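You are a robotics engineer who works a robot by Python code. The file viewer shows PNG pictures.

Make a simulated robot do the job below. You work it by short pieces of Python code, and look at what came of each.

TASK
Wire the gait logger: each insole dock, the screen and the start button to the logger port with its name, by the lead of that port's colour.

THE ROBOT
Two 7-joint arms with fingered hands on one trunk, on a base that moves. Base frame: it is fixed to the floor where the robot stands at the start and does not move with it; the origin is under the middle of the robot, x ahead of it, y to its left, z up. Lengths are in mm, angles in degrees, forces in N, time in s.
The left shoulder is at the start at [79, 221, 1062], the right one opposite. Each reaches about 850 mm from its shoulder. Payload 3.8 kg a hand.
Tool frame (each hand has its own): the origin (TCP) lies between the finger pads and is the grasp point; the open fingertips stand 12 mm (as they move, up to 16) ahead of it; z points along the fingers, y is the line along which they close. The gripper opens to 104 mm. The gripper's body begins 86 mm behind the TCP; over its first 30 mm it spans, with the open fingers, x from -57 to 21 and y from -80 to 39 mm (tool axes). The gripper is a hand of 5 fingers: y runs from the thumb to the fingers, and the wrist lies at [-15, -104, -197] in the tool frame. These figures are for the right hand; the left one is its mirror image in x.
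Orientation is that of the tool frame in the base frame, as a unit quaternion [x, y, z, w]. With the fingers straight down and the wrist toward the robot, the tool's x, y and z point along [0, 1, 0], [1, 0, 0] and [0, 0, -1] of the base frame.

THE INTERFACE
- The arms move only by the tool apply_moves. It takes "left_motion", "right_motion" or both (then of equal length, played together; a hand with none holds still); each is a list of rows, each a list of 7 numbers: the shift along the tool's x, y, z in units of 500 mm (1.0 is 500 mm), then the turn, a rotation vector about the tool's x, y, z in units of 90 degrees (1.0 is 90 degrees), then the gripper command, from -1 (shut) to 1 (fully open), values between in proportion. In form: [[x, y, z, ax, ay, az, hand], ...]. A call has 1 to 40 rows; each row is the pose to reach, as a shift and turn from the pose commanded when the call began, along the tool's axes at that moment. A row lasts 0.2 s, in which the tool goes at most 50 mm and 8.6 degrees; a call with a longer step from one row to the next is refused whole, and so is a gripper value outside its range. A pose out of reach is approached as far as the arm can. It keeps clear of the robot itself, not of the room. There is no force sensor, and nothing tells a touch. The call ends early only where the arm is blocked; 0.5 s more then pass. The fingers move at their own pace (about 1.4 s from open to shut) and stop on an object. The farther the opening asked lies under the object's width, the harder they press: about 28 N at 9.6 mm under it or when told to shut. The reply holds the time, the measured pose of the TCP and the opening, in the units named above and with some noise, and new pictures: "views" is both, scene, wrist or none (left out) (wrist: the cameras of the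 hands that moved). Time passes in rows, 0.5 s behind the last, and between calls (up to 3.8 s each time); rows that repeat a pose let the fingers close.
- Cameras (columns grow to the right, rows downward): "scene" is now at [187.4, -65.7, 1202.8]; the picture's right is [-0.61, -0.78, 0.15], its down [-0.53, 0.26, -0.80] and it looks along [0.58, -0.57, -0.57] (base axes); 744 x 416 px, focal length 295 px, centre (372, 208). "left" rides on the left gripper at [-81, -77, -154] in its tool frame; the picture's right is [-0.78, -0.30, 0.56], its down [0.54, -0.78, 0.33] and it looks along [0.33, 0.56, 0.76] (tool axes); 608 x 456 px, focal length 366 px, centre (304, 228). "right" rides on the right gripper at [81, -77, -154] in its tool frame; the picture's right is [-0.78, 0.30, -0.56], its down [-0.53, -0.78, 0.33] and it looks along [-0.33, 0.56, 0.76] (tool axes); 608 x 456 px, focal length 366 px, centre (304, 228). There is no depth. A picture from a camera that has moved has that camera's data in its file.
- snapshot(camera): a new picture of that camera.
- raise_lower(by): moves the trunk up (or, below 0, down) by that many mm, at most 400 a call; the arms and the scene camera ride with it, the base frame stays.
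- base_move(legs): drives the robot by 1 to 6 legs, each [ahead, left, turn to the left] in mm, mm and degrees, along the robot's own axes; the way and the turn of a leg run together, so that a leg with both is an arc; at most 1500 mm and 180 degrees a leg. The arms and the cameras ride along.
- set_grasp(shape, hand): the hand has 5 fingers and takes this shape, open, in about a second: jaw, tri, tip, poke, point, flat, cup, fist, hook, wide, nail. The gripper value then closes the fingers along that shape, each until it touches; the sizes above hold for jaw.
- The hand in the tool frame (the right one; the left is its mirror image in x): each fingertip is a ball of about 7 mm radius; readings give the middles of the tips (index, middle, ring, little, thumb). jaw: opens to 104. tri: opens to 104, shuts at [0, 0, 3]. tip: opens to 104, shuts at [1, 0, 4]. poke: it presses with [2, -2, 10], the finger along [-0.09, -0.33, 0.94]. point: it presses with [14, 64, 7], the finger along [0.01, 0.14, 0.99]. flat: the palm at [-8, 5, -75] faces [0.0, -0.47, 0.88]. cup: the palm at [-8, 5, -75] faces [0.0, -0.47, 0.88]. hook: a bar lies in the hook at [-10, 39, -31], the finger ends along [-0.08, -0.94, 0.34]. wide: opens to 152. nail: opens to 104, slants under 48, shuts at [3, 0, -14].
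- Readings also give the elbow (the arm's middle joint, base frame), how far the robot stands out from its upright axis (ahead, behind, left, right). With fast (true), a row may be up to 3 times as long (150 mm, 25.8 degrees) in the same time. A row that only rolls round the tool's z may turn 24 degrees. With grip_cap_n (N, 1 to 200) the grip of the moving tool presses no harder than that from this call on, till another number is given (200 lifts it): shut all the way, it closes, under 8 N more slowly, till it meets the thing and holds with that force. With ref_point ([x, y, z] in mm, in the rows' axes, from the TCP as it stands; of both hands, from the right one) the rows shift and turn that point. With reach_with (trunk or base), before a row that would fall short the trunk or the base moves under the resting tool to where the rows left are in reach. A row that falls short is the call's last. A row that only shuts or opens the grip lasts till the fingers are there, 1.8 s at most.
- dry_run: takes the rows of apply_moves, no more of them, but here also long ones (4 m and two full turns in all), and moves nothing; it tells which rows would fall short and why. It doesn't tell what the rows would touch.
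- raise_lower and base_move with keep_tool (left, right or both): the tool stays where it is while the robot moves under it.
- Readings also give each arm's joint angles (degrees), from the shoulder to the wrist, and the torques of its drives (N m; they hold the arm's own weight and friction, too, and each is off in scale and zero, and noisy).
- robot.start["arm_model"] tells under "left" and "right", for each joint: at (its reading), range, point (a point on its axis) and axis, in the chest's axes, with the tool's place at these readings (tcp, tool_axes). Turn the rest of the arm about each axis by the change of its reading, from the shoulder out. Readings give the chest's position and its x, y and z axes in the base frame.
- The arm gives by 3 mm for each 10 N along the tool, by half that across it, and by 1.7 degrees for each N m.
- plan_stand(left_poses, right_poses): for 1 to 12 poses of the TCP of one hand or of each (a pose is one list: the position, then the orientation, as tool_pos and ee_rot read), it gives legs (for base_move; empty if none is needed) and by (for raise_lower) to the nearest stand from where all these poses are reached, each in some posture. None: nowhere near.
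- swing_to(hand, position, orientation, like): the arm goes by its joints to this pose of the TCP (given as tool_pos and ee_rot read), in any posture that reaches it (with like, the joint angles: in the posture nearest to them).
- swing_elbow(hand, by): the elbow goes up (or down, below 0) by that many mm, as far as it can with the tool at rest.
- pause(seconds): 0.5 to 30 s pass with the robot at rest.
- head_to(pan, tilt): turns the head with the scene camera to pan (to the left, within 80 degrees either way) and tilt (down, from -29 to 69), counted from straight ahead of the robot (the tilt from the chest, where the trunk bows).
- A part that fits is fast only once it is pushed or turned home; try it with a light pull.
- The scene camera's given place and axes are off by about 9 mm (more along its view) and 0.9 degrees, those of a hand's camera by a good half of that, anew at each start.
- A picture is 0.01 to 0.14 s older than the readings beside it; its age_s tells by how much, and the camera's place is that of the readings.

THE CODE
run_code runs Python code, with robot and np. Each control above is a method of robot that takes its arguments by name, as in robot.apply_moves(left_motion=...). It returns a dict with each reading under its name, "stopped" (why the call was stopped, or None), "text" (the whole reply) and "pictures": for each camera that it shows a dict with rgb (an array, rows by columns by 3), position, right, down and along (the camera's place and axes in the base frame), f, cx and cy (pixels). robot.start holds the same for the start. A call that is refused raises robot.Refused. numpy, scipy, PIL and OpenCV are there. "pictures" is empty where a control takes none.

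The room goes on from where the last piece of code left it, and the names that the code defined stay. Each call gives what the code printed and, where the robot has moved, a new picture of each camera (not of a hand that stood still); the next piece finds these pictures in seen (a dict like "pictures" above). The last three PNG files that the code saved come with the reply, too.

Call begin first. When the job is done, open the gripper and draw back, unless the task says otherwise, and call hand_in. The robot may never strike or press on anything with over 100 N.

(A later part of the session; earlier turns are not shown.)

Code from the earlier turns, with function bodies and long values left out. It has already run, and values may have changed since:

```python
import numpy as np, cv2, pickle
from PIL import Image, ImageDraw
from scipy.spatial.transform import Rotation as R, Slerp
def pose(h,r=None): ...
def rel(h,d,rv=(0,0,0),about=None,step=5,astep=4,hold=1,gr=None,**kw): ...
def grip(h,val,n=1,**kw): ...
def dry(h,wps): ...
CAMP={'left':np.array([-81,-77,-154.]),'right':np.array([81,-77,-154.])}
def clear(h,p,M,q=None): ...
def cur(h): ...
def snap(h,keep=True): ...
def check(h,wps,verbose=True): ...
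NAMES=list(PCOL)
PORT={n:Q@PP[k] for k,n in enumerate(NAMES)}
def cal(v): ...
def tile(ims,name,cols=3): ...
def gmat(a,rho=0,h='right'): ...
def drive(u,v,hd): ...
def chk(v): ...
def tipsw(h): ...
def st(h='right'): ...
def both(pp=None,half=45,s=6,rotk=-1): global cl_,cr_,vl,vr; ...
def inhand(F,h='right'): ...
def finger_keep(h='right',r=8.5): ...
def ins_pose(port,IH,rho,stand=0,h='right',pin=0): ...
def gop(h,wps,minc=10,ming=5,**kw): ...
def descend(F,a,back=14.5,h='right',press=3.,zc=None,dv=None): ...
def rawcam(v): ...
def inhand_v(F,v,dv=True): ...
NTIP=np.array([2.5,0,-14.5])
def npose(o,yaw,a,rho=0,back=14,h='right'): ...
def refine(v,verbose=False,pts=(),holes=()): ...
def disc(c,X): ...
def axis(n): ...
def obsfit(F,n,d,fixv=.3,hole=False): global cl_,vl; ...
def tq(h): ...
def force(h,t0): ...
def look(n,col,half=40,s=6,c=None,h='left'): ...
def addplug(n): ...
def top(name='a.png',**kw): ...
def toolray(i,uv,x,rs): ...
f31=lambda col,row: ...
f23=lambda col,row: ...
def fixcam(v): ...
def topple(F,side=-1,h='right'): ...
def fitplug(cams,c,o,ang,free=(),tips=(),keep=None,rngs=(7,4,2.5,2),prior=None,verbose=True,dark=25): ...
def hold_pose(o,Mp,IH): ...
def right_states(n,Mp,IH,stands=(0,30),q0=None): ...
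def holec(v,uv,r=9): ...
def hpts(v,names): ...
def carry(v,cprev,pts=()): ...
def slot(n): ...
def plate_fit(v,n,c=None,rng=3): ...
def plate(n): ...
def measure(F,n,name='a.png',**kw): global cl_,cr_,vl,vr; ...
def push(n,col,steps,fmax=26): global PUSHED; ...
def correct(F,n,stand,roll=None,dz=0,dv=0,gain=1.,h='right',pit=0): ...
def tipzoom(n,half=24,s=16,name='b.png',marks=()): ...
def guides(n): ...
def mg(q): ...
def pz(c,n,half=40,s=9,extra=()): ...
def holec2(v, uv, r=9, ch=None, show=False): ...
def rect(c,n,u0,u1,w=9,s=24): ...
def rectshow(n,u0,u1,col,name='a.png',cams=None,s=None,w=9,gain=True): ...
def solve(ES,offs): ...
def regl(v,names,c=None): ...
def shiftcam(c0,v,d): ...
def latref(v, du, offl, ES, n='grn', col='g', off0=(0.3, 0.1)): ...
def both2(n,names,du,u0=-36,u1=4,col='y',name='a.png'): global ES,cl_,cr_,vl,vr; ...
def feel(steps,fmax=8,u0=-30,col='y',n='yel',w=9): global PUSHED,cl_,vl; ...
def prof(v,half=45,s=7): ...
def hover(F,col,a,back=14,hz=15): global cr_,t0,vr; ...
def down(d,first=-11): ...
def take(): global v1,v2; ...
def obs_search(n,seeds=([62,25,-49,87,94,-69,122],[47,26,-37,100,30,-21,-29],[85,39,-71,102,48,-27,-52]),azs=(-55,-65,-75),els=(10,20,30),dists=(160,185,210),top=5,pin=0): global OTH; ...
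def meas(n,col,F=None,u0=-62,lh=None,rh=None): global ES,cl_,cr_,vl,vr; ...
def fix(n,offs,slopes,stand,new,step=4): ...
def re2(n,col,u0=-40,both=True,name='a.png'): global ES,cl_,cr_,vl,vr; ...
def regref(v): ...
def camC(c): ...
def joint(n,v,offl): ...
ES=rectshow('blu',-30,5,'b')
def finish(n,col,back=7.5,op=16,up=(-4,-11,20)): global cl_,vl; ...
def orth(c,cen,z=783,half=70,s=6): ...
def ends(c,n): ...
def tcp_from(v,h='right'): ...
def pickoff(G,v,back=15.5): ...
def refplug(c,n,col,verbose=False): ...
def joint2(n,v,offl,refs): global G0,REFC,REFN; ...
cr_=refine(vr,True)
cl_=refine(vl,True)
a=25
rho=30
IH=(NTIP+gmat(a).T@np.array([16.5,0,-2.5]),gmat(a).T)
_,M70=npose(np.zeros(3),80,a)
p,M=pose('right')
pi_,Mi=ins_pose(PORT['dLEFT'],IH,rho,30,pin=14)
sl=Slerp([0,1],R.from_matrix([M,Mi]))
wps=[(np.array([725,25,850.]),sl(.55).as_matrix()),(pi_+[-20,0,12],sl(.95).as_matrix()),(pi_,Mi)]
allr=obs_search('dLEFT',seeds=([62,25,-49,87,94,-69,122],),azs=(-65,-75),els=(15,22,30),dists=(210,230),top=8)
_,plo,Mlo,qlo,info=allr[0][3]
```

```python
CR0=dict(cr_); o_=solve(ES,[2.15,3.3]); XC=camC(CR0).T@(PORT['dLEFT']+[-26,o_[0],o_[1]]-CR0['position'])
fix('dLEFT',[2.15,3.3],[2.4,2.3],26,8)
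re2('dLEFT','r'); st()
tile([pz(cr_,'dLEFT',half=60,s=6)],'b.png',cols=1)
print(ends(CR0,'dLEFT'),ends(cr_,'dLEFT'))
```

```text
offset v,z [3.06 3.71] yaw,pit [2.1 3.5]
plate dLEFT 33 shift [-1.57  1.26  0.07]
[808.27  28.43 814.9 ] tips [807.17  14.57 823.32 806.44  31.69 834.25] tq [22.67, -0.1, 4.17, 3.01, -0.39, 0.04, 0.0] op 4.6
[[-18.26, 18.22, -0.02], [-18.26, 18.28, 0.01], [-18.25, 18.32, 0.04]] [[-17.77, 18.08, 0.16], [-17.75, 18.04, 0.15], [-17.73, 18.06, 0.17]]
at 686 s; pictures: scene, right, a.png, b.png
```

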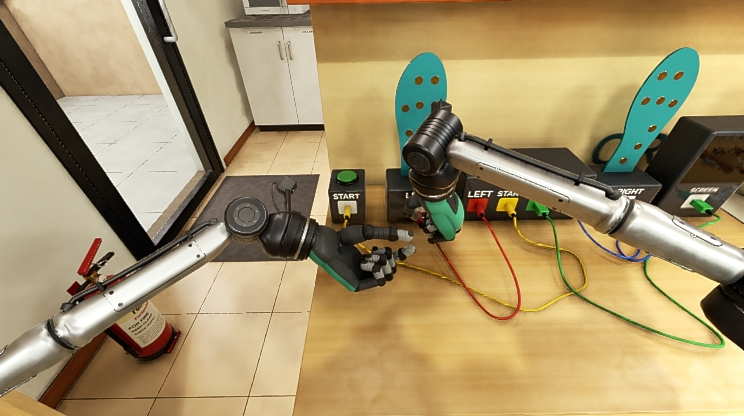

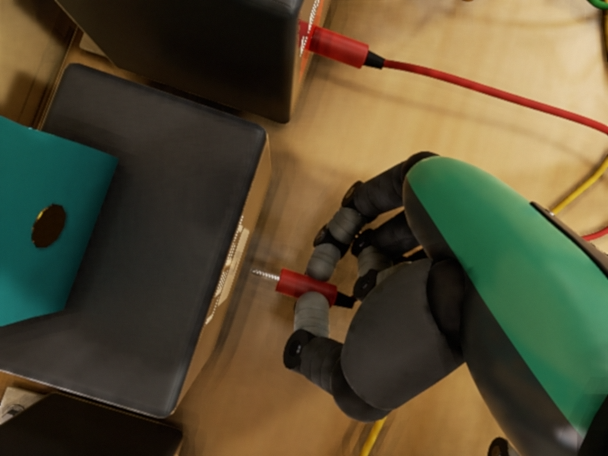

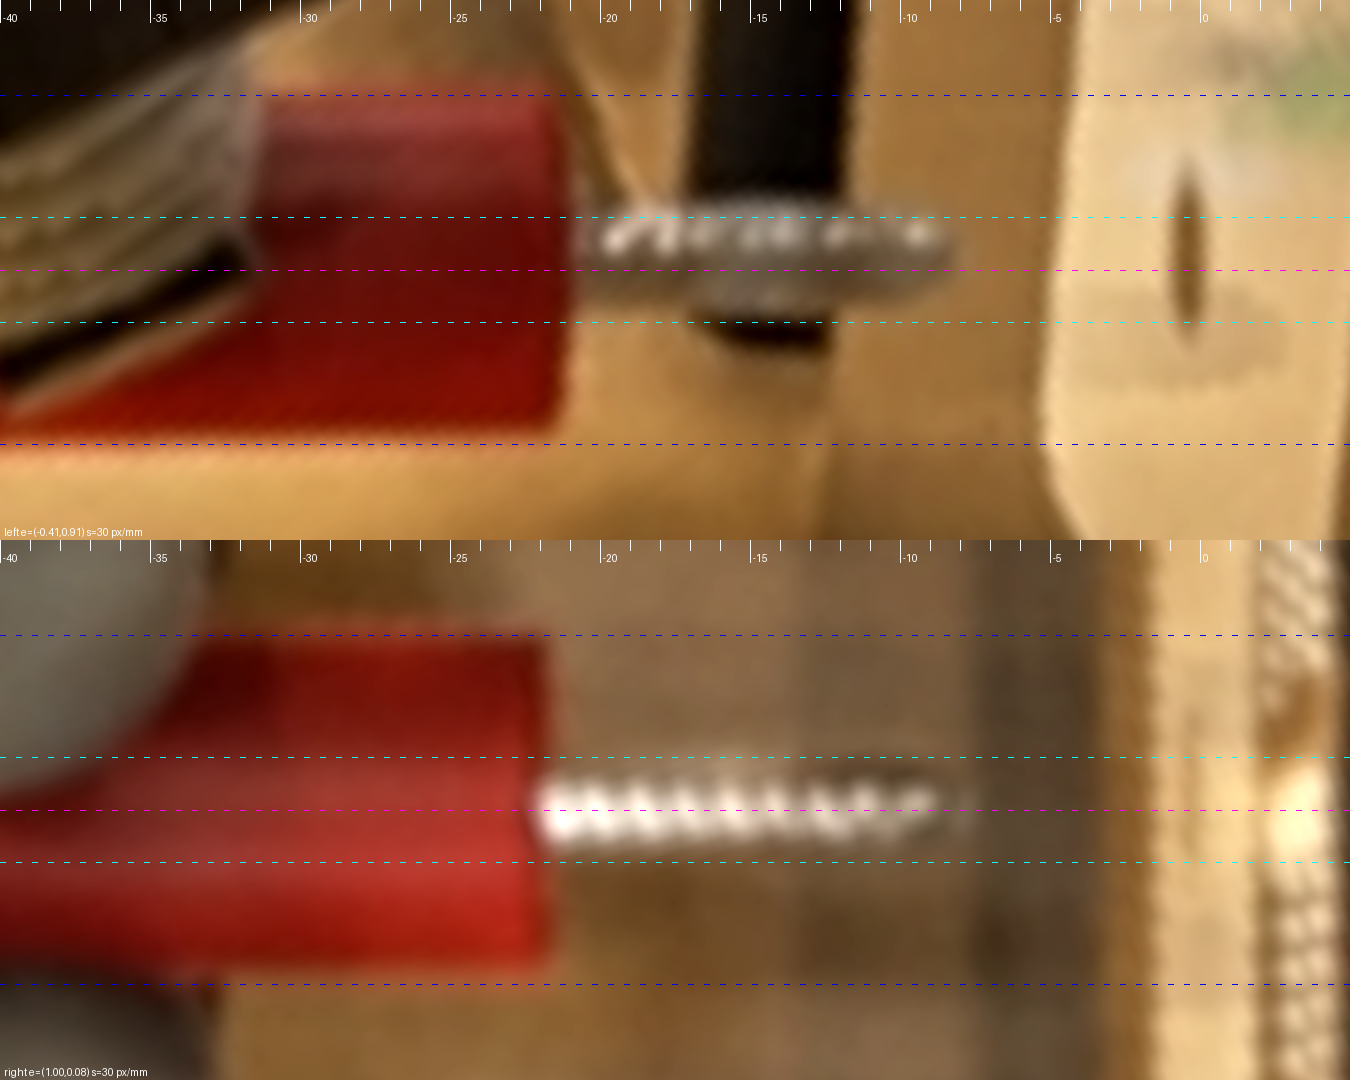

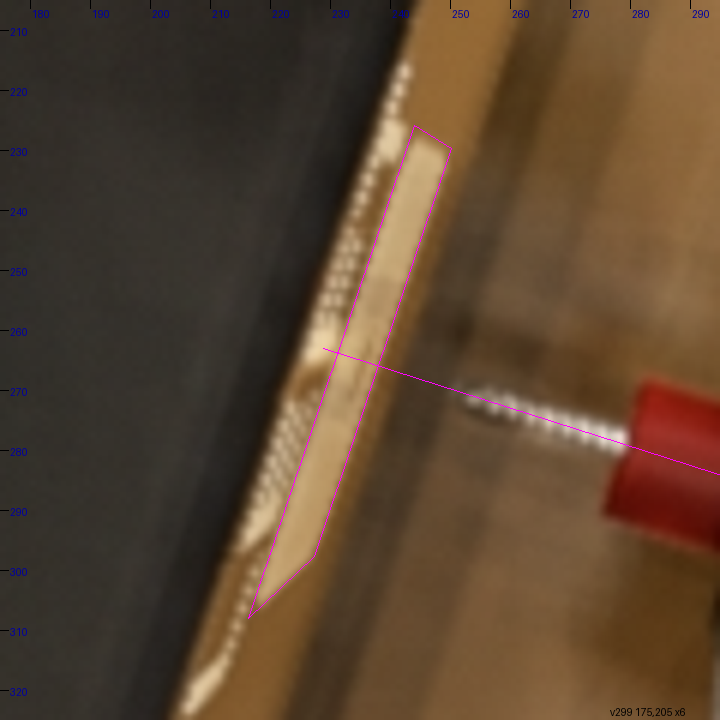

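```python
rel('right',[5,-0.3,-0.2],step=2,hold=2)
re2('dLEFT','r',u0=-30); st(); print(ends(cr_,'dLEFT'))
```

```text
plate dLEFT 23 shift [-0.26 -0.46 -0.11]
[815.23  26.74 815.5 ] tips [814.13  12.86 823.9  813.39  29.97 834.86] tq [22.73, 0.31, 4.57, 3.12, -0.37, 0.02, 0.01] op 4.6
[[-17.71, 18.2, 0.25], [-17.79, 18.0, 0.11], [-17.78, 18.07, 0.15]]
at 687 s; pictures: scene, right, a.png
```

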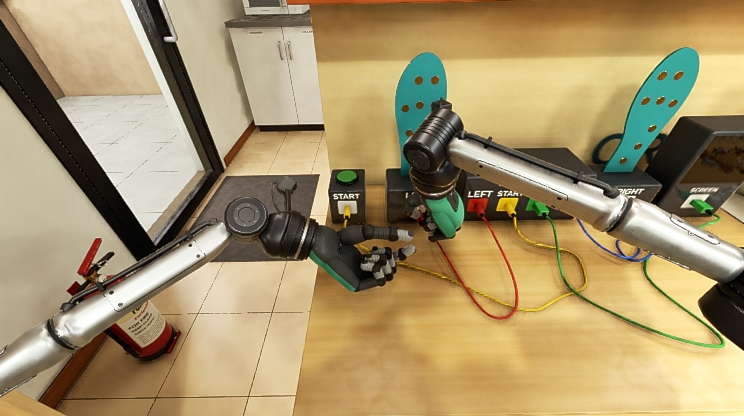

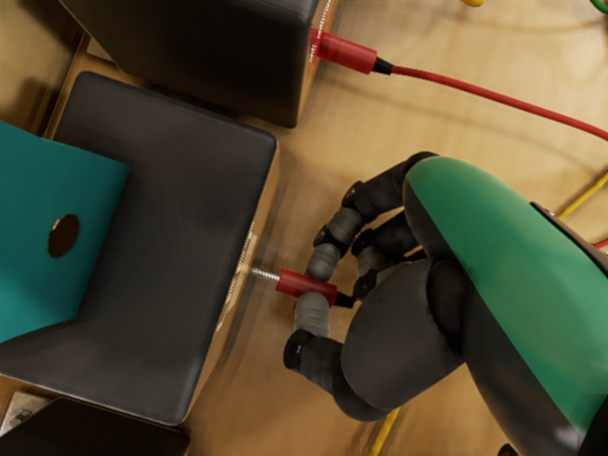

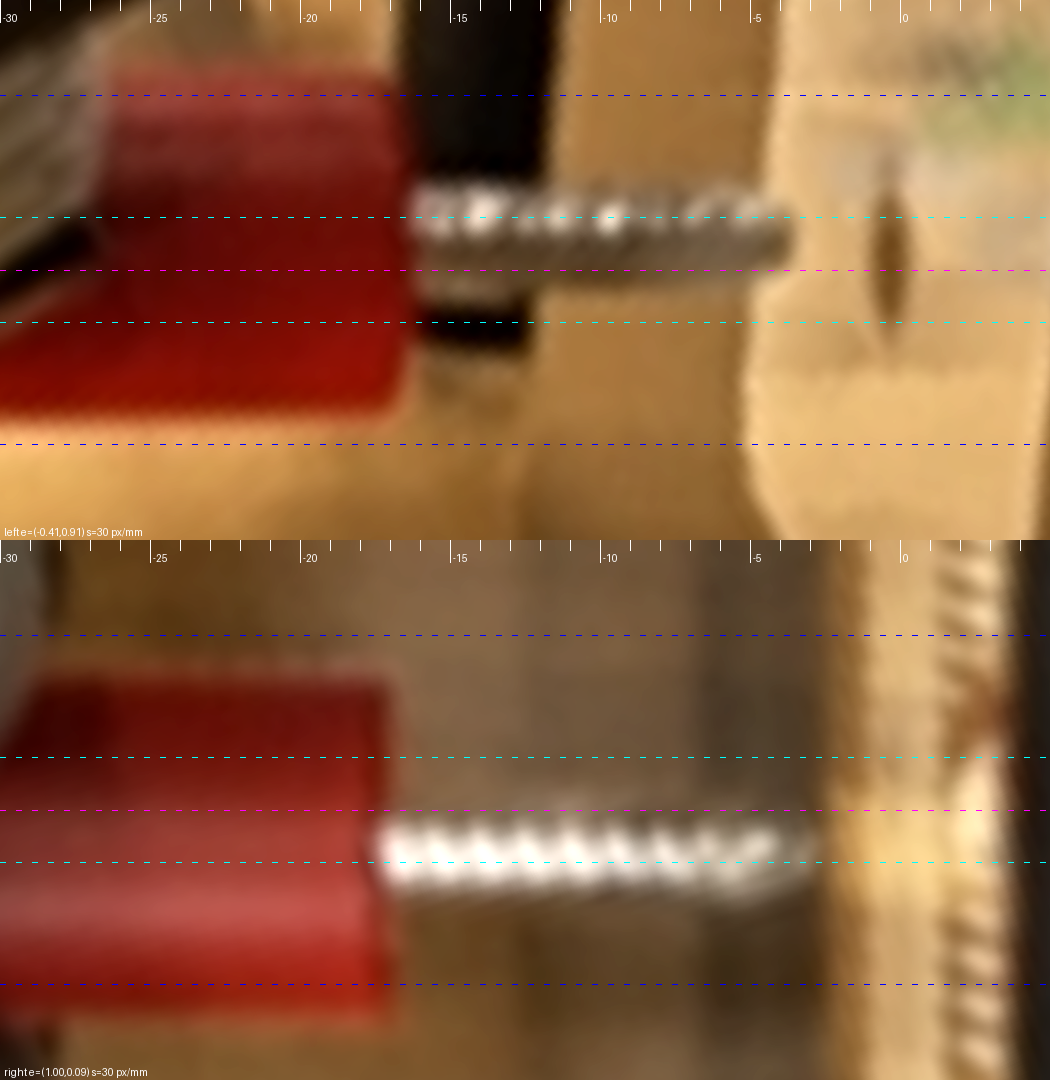

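```python
rel('right',[1,1.2,-0.2],step=2,hold=2)
re2('dLEFT','r',u0=-30); st(); print(ends(cr_,'dLEFT'))
```

```text
plate dLEFT 17 shift [-0.95  0.57  0.03]
[815.42  28.61 814.  ] tips [814.32  14.75 822.42 813.58  31.87 833.35] tq [22.0, -0.93, 4.47, 2.62, -0.38, 0.11, -0.08] op 4.6
[[-17.86, 18.05, 0.09], [-17.85, 17.95, 0.05], [-17.78, 18.06, 0.14]]
at 688 s; pictures: scene, a.png
```

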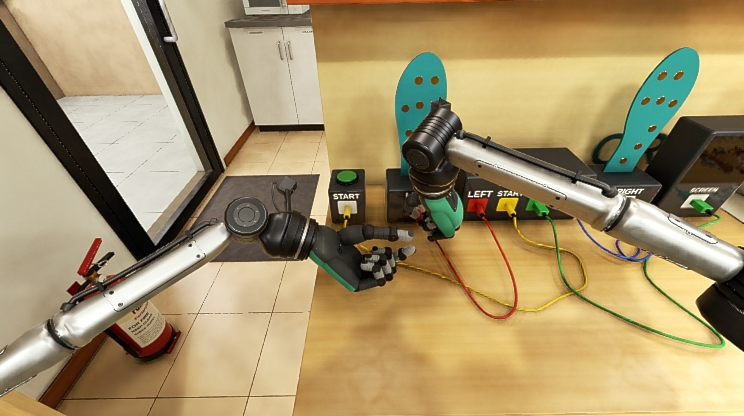

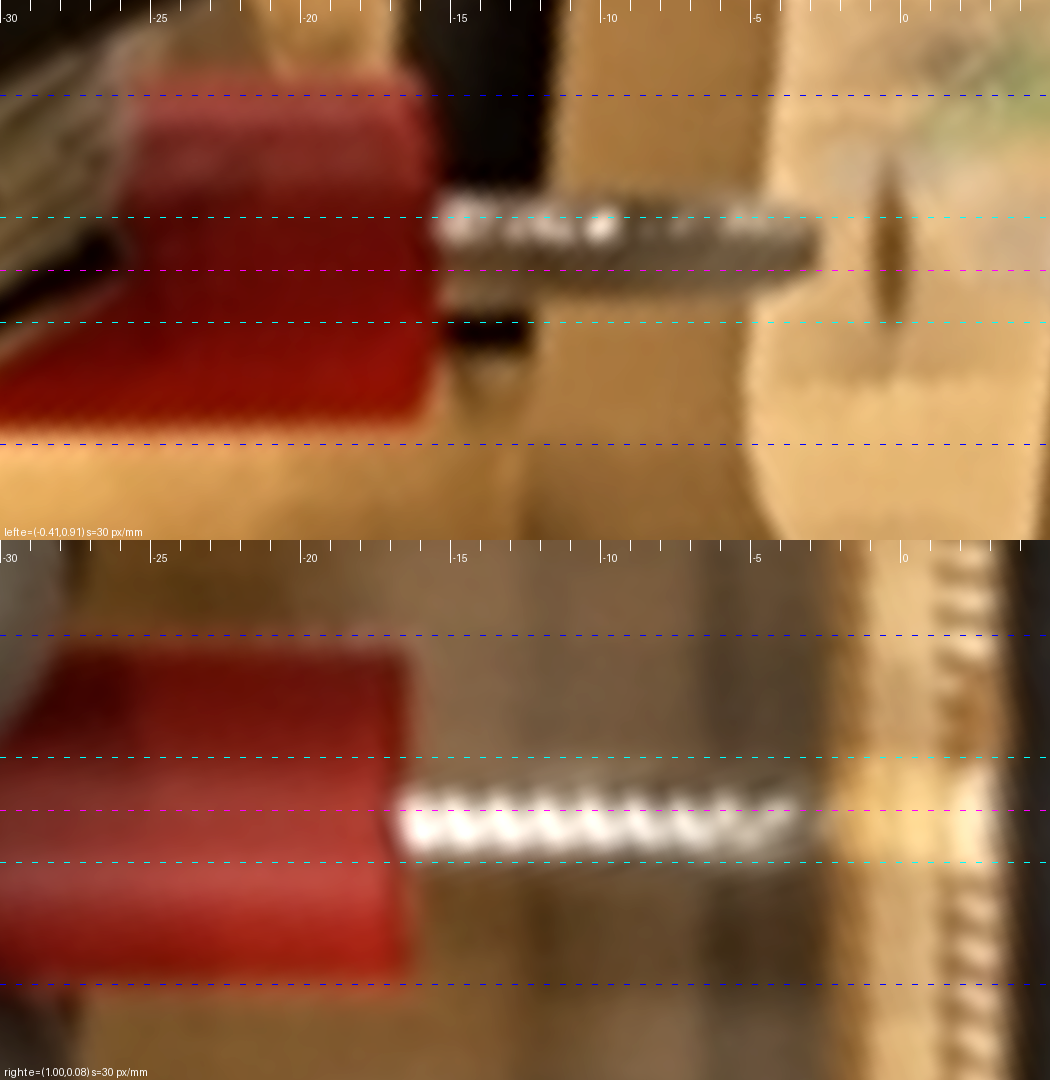

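```python
t0=tq('right'); PUSHED=np.zeros(3)
feel([[1.5,0.3,-0.25],[2,0,0],[2,0,0],[2,0,0],[2,0,0.1]],fmax=6,col='r',n='dLEFT')
```

```text
[ 1.5  0.3 -0.2] [-1.1 -0.7  1.6] [816.5  30.3 813.8] op 4.6
[ 3.5  0.3 -0.2] [-0.6 -0.2  1.3] [818.9  30.2 813.6] op 4.6
[ 5.5  0.3 -0.2] [ 0.6 -0.1  1.3] [820.4  30.1 815.3] op 4.6
[ 7.5  0.3 -0.2] [2.2 0.4 0.9] [822.8  28.9 812.9] op 4.3
[ 9.5  0.3 -0.2] [ 0.  -0.5  1.1] [824.5  29.3 813.5] op 2.7
at 691 s; pictures: scene, right, a.png
```

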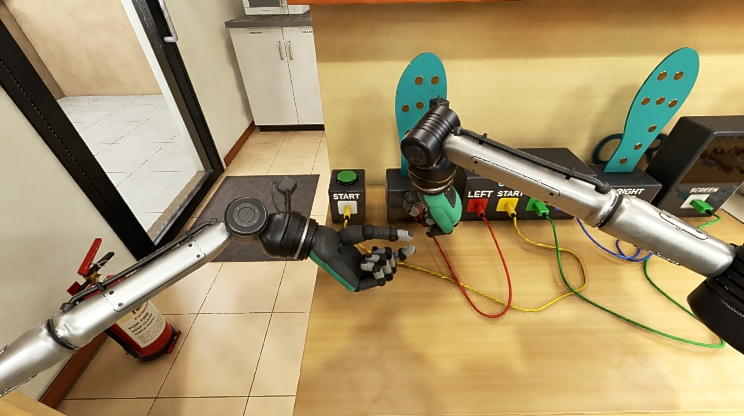

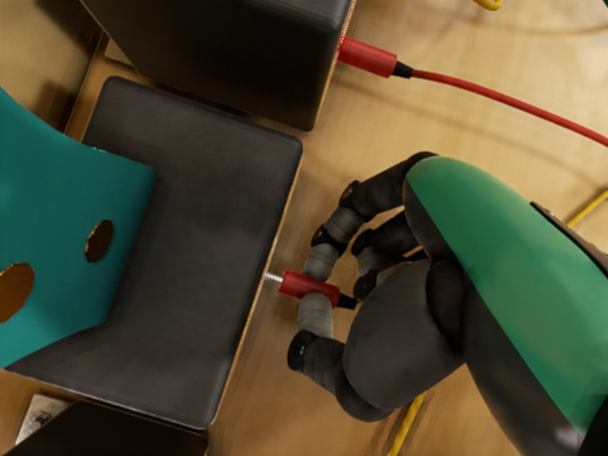

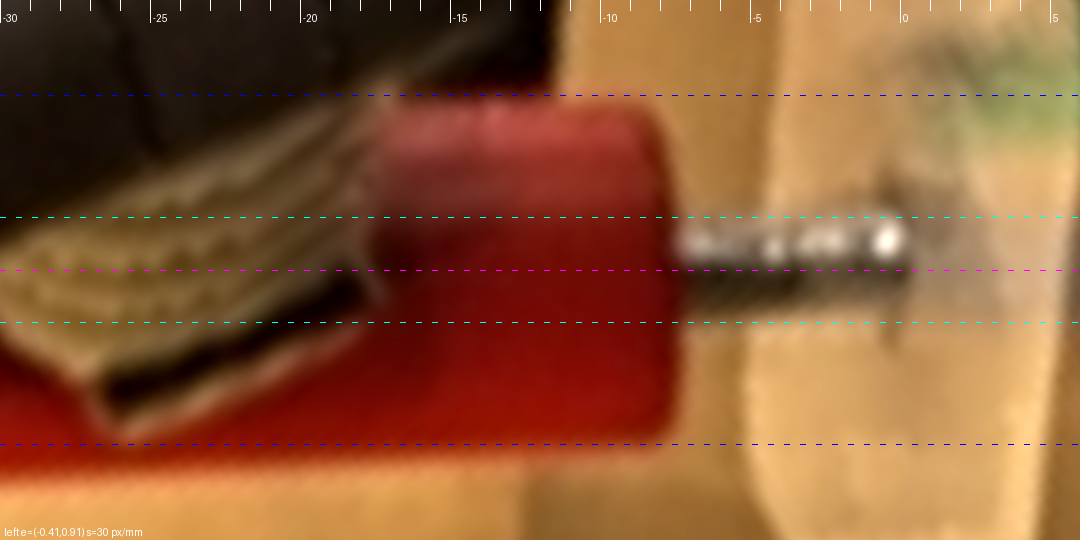

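```python
grip('right',-1,n=1,grip_cap_n=24)
feel([[2,0,0.3],[2,0,0.3],[2,0,0.2],[2,0,0.2],[2,0,0.1],[2,0,0.1]],fmax=17,col='r',n='dLEFT'); st()
```

```text
[11.5  0.3  0.2] [ 2.2 -0.4  1.1] [825.6  29.1 813.4] op 3.0
[13.5  0.3  0.4] [ 2.5 -1.   1. ] [827.8  29.7 815. ] op 2.9
[15.5  0.3  0.6] [ 7.7 -0.3  0.3] [827.8  29.3 815. ] op 2.9
[17.5  0.3  0.8] [ 7.9 -0.   1.6] [831.   30.3 814. ] op 2.9
[19.5  0.3  0.9] [10.5  0.4 -0.5] [831.6  28.5 813.6] op 2.9
[21.5  0.3  1. ] [12.   0.2  0.3] [831.9  29.  815. ] op 2.9
[831.92  29.   815.  ] tips [830.47  16.34 822.18 827.24  32.07 832.64] tq [27.1, 1.63, 5.29, 0.49, -1.78, 1.99, 0.31] op 2.9
at 697 s; pictures: scene, right, a.png
```

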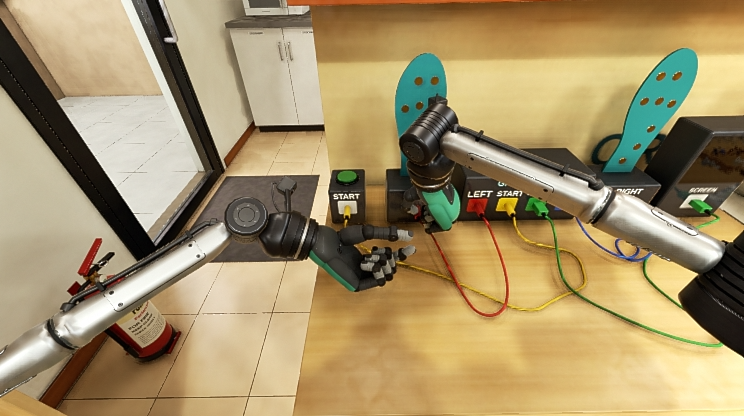

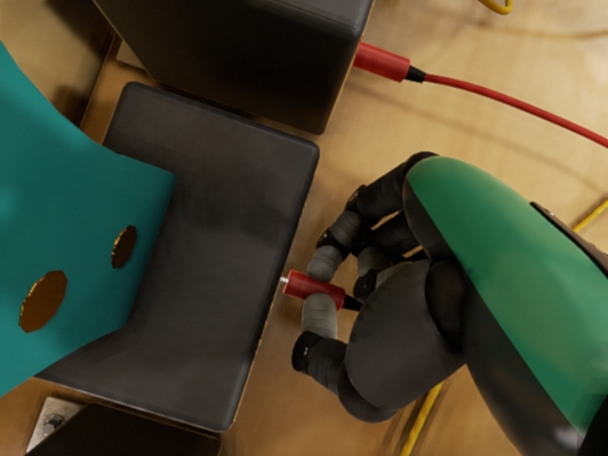

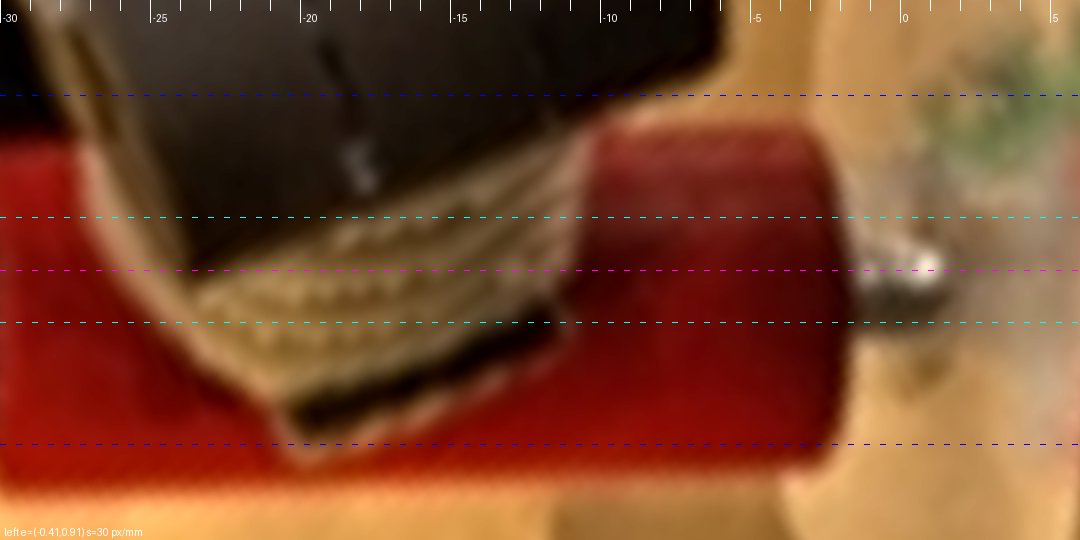

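```python
feel([[2,0,0.1],[1.5,0,0.1],[1.5,0,0],[1.5,0,0],[1.5,0,0]],fmax=17.5,col='r',n='dLEFT'); st()
```

```text
[23.5  0.3  1.2] [9.1 0.2 1.5] [835.2  29.1 816.1] op 2.8
[25.   0.3  1.2] [9.6 0.1 2.4] [835.3  28.5 814.8] op 2.8
[26.5  0.3  1.2] [14.   0.8  0.6] [835.5  28.5 814.9] op 2.8
[28.   0.3  1.2] [18.3  1.5  0.2] [836.2  28.2 815.1] op 2.8
[836.23  28.19 815.1 ] tips [833.3   15.81 822.21 830.3   31.64 833.91] tq [29.19, 1.76, 5.87, -0.29, -2.35, 3.15, 0.45] op 2.8
at 699 s; pictures: scene, right, a.png
```

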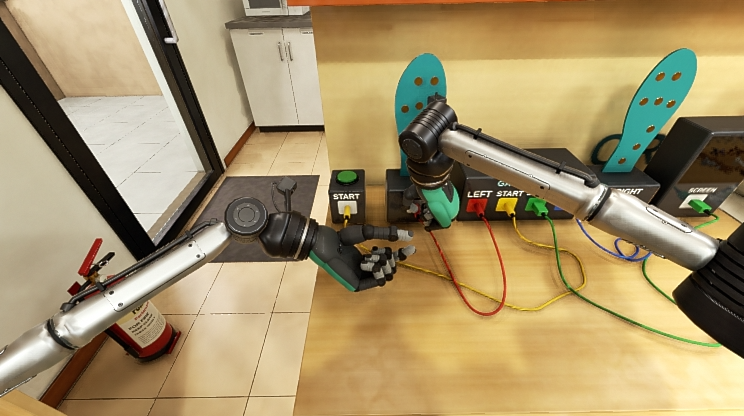

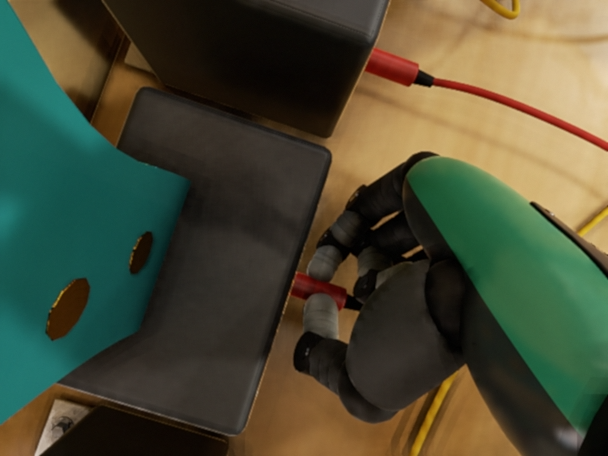

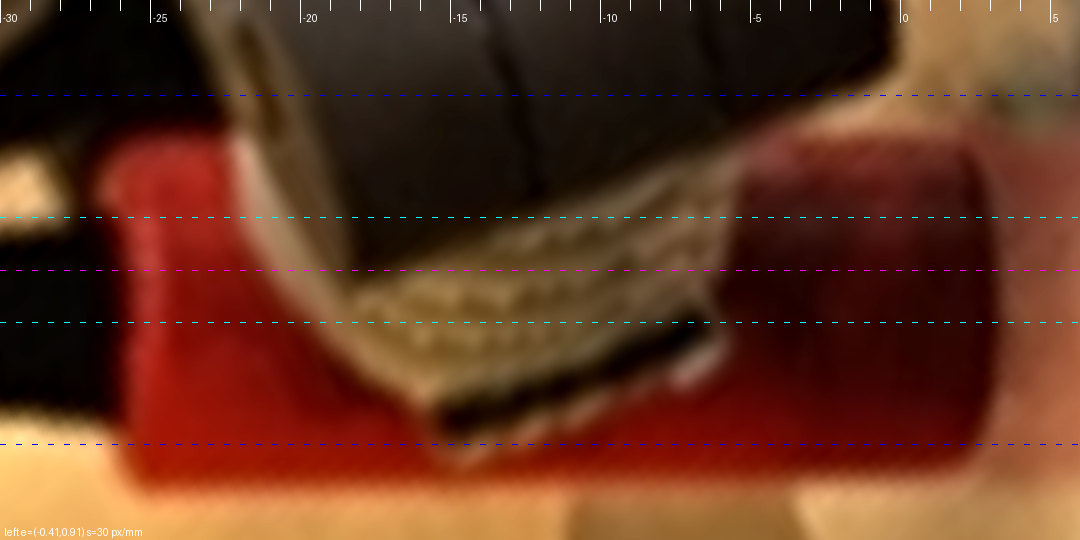

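```python
finish('dLEFT','r',back=8,op=16)
```

```text
unloaded [1.33 1.24 0.17]
pull [-4.73 -1.04 -0.97]
press [ 8.2   1.47 -1.79]
rest [ 1.4  -0.31 -0.59]
[837.    29.94 813.  ] tips [832.88   8.96 816.85 835.03  37.71 834.12] tq [23.25, -0.53, 4.28, 3.12, -0.35, 0.03, -0.03] op 17.0
open [-1.11 -0.41  1.57]
at 704 s; pictures: scene, right, b.png
```

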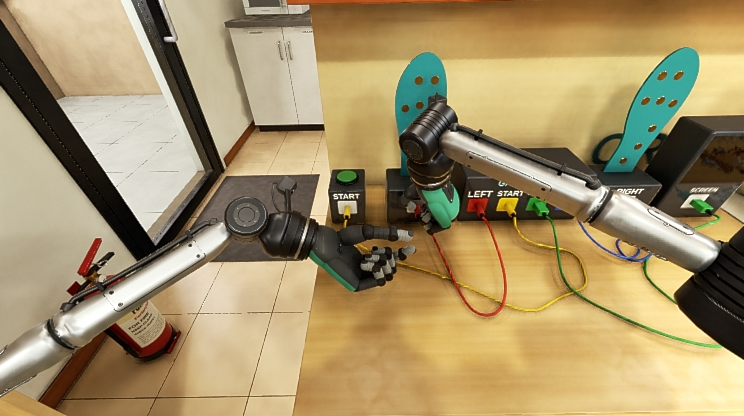

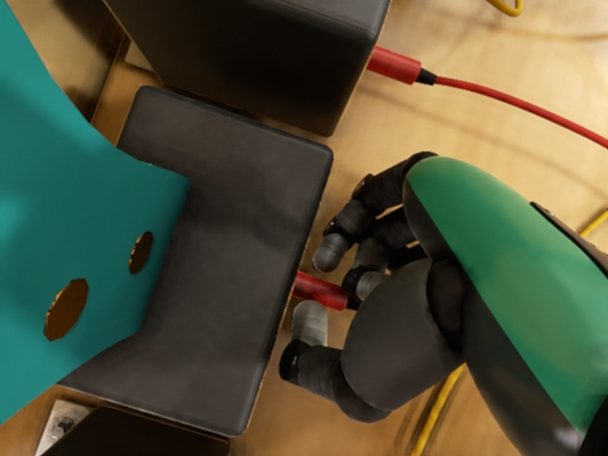

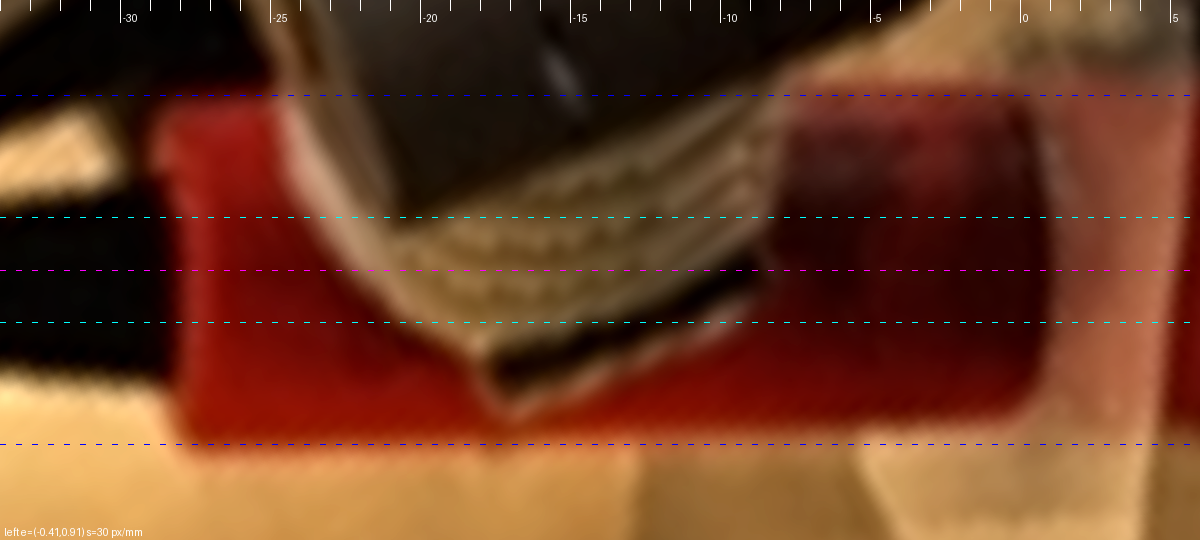

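```python
rel('right',[-4,-11,20],step=6); print(force('right',t0))
rel('right',[-22,-15,35],step=12)
addplug('dLEFT')
vl=snap('left'); c=dict(cl_); c['rgb']=vl['rgb']; cl_=c; rectshow('dLEFT',-42,6,'r',cams=[cl_],name='b.png')
_,pl,Ml,ql=cur('left')
gop('left',[(pl+[-30,60,50],Ml),(np.array([630,380,990.]),Ml)],minc=15)
def inspose(n,du=-22,dv=-15):
    M=gmat(22,28); cam=PORT[n]+[du,dv,215]; return cam-M@CAMP['right'],M
for n in NAMES:
    p,M=inspose(n); print(n,p.round(),clear('right',p,M))
```

```text
[-0.71 -0.99  1.4 ]
check left clear (52.9, 8) gap 96.1 ikerr 0.0 [39, 91, -28, 101, 154, -79, 94]
OFF left [632.76 384.69 986.8 ] err [ 2.76  4.69 -3.2 ] 0.2

dSTART [809. 157. 850.] (19.1, 0)
dLEFT [808.  22. 850.] (19.1, 0)
red [808. -96. 850.] (19.1, 0)
yel [ 809. -154.  850.] (19.1, 0)
grn [ 809. -212.  850.] (19.1, 0)
blu [ 809. -270.  850.] (19.1, 0)
dRIGHT [ 809. -378.  850.] (19.1, 0)
dSCREEN [ 809. -518.  850.] (19.1, 0)
at 709 s; pictures: scene, right, left, b.png
```

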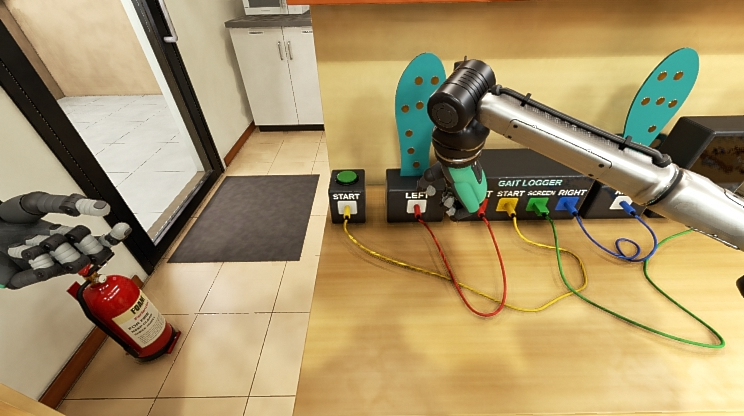

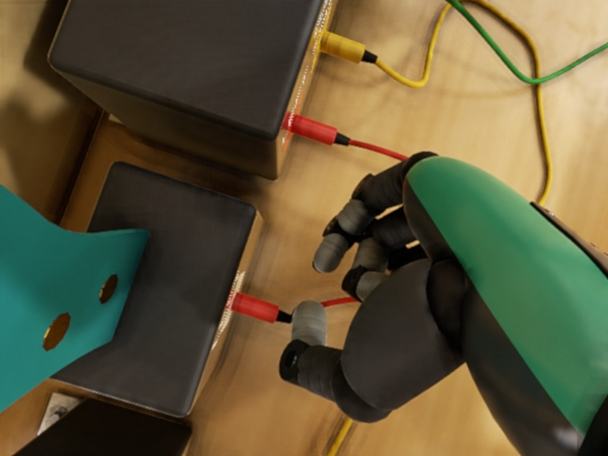

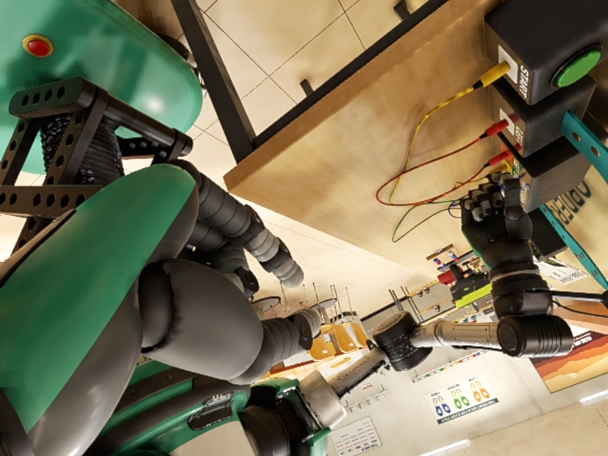

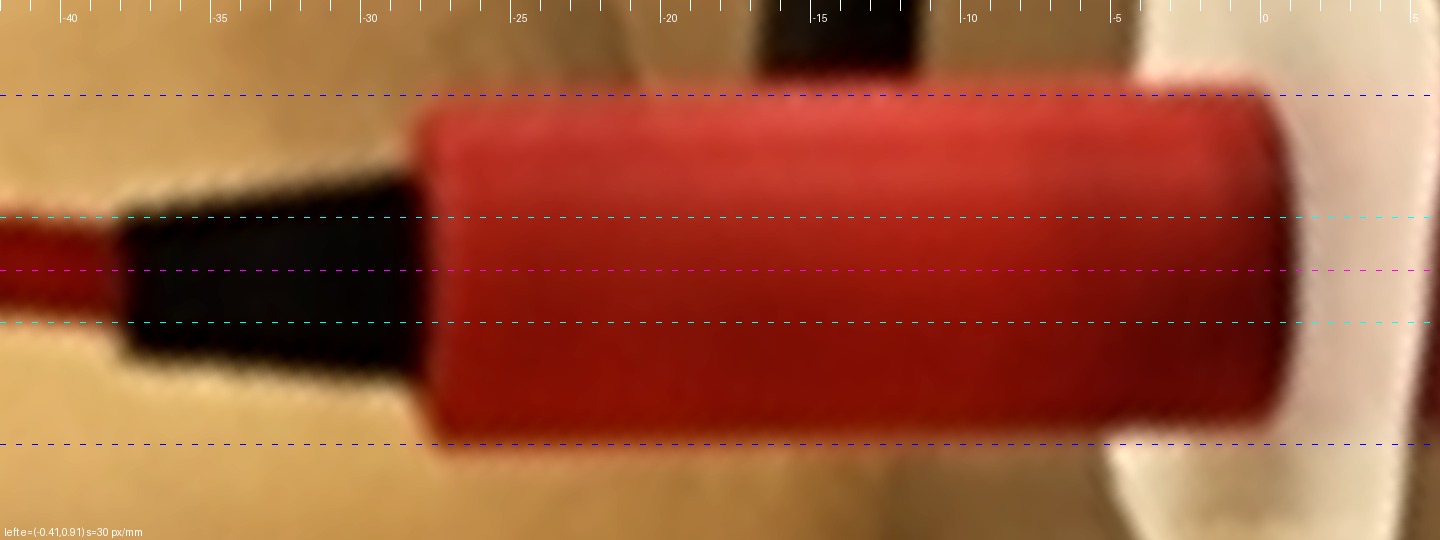

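```python
COLS={'dSTART':'y','dLEFT':'r','red':'r','yel':'y','grn':'g','blu':'b','dRIGHT':'b','dSCREEN':'g'}
INS={}
def inspect_(n):
    p,M=inspose(n,du=-16,dv=-10); p=p+[0,0,18]
    gop('right',[(p,M)],minc=12,step=25,hold=3)
    v=snap('right'); INS[n]=v
def sheet8(names,name):
    ims=[]
    for n in names:
        c=cal(INS[n]); im,us,ws,e=rect(c,n,-42,8,w=16,s=15)
        im=np.clip(im*min(2.0,235/np.percentile(im.max(2),97)),0,255).astype('u1'); I=Image.fromarray(im); D=ImageDraw.Draw(I)
        for u_ in range(-40,9): D.line([((u_+42)*15,0),((u_+42)*15,8 if u_%5 else 18)],fill=(255,255,255))
        D.text((5,25),n,fill=(255,255,255)); ims.append(np.array(I))
    tile(ims,name,cols=2)
for n in ('dSTART','dLEFT','red','yel'): inspect_(n)
sheet8(('dSTART','dLEFT','red','yel'),'a.png')
```

```text
check right clear (28.0, 0) gap 199.5 ikerr 0.0 [93, 3, -74, 67, 53, -100, 159]
check right clear (28.3, 15) gap 231.4 ikerr 0.0 [90, 27, -71, 86, 56, -100, 154]
check right clear (28.2, 0) gap 361.5 ikerr 0.0 [88, 44, -68, 93, 59, -96, 144]
OFF right [815.95 -90.55 864.7 ] err [ 1.48  0.17 -3.29] 0.2

check right clear (27.5, 1) gap 465.4 ikerr 0.0 [87, 51, -67, 92, 61, -93, 138]
at 716 s; pictures: scene, right, a.png
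```

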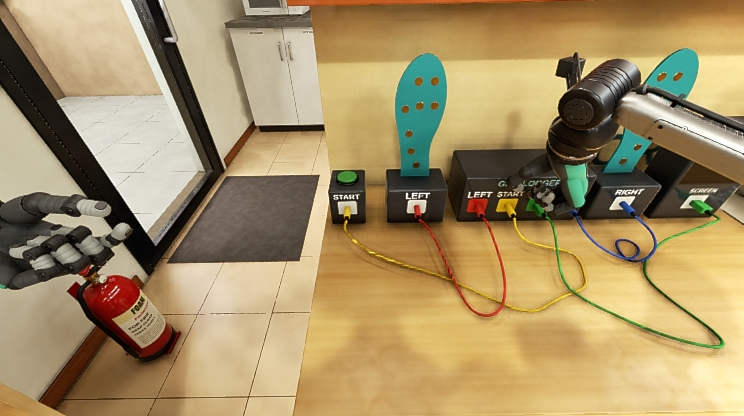

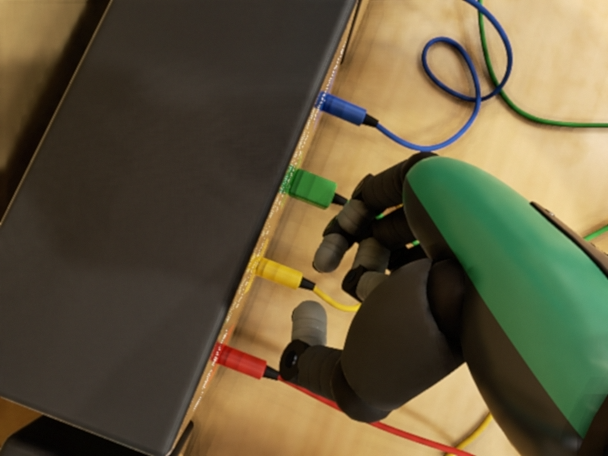

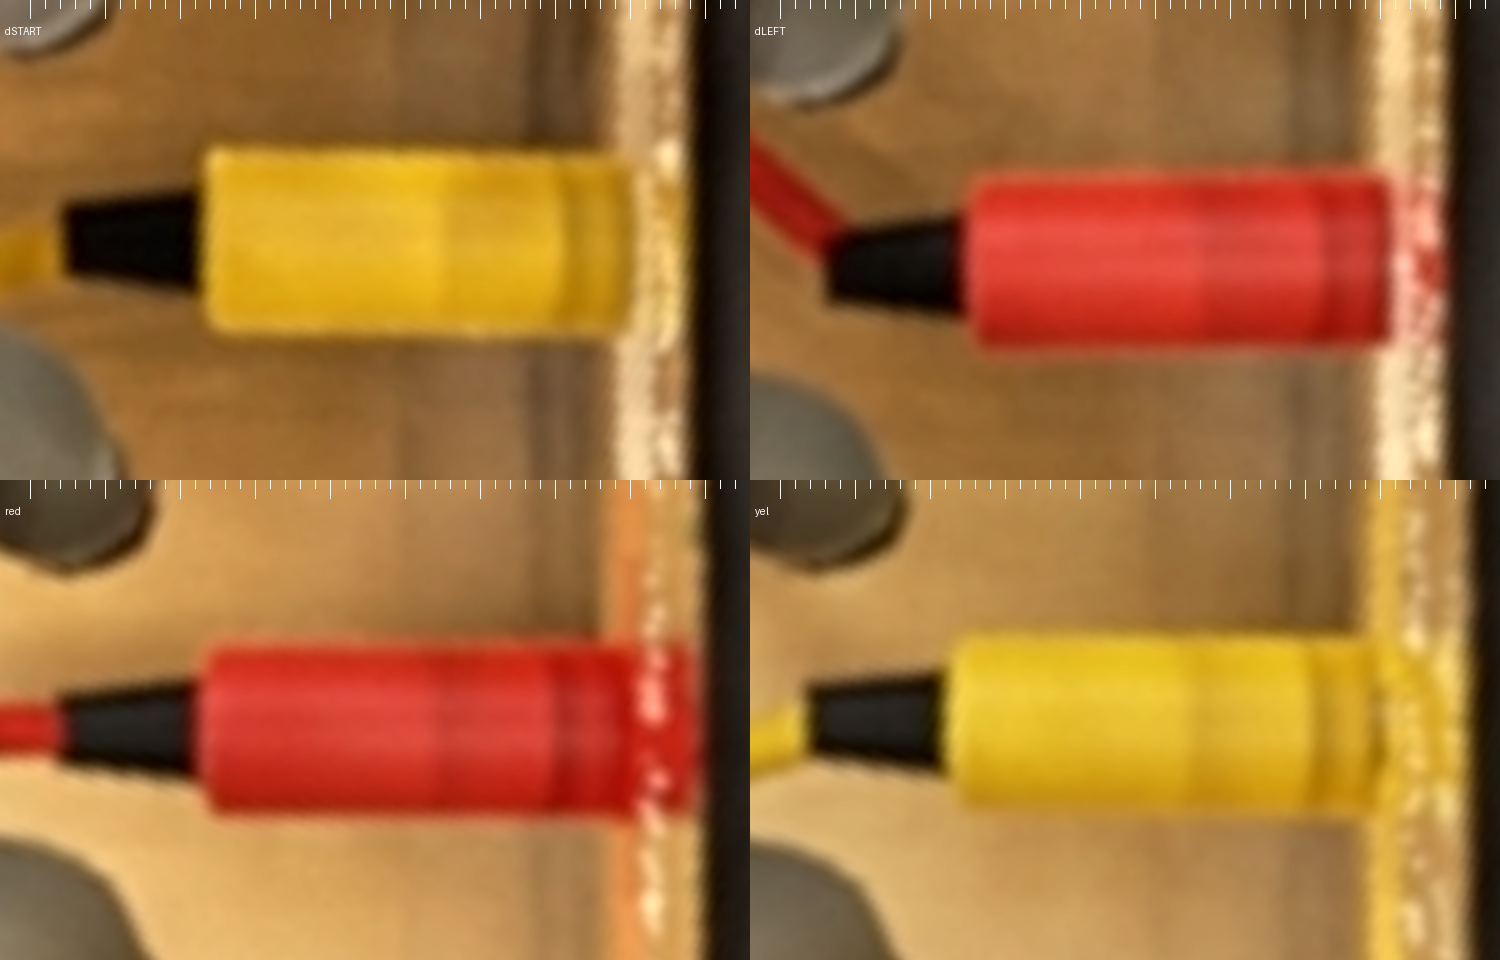

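```python
rel('right',[-40,0,20],step=20)
drive(176,-90,0)
for n in ('grn','blu','dRIGHT'): inspect_(n)
rel('right',[-40,0,20],step=20)
drive(176,-280,0)
inspect_('dSCREEN')
sheet8(('grn','blu','dRIGHT','dSCREEN'),'a.png')
```

```text
base [174.02 -88.63  -0.44]
check right clear (28.2, 0) gap 353.9 ikerr 0.0 [91, 31, -71, 88, 58, -99, 152]
OFF right [ 815.44 -210.39  868.1 ] err [ 0.89 -3.46  0.09] 0.3

check right clear (27.8, 0) gap 380.9 ikerr 0.0 [89, 39, -69, 91, 58, -97, 147]
check right clear (27.1, 1) gap 440.7 ikerr 0.0 [88, 52, -67, 91, 62, -91, 135]
base [ 175.14 -284.     -0.54]
check right clear (28.2, 0) gap 461.6 ikerr 0.0 [88, 47, -67, 92, 60, -95, 141]
at 729 s; pictures: scene, right, left, a.png
```

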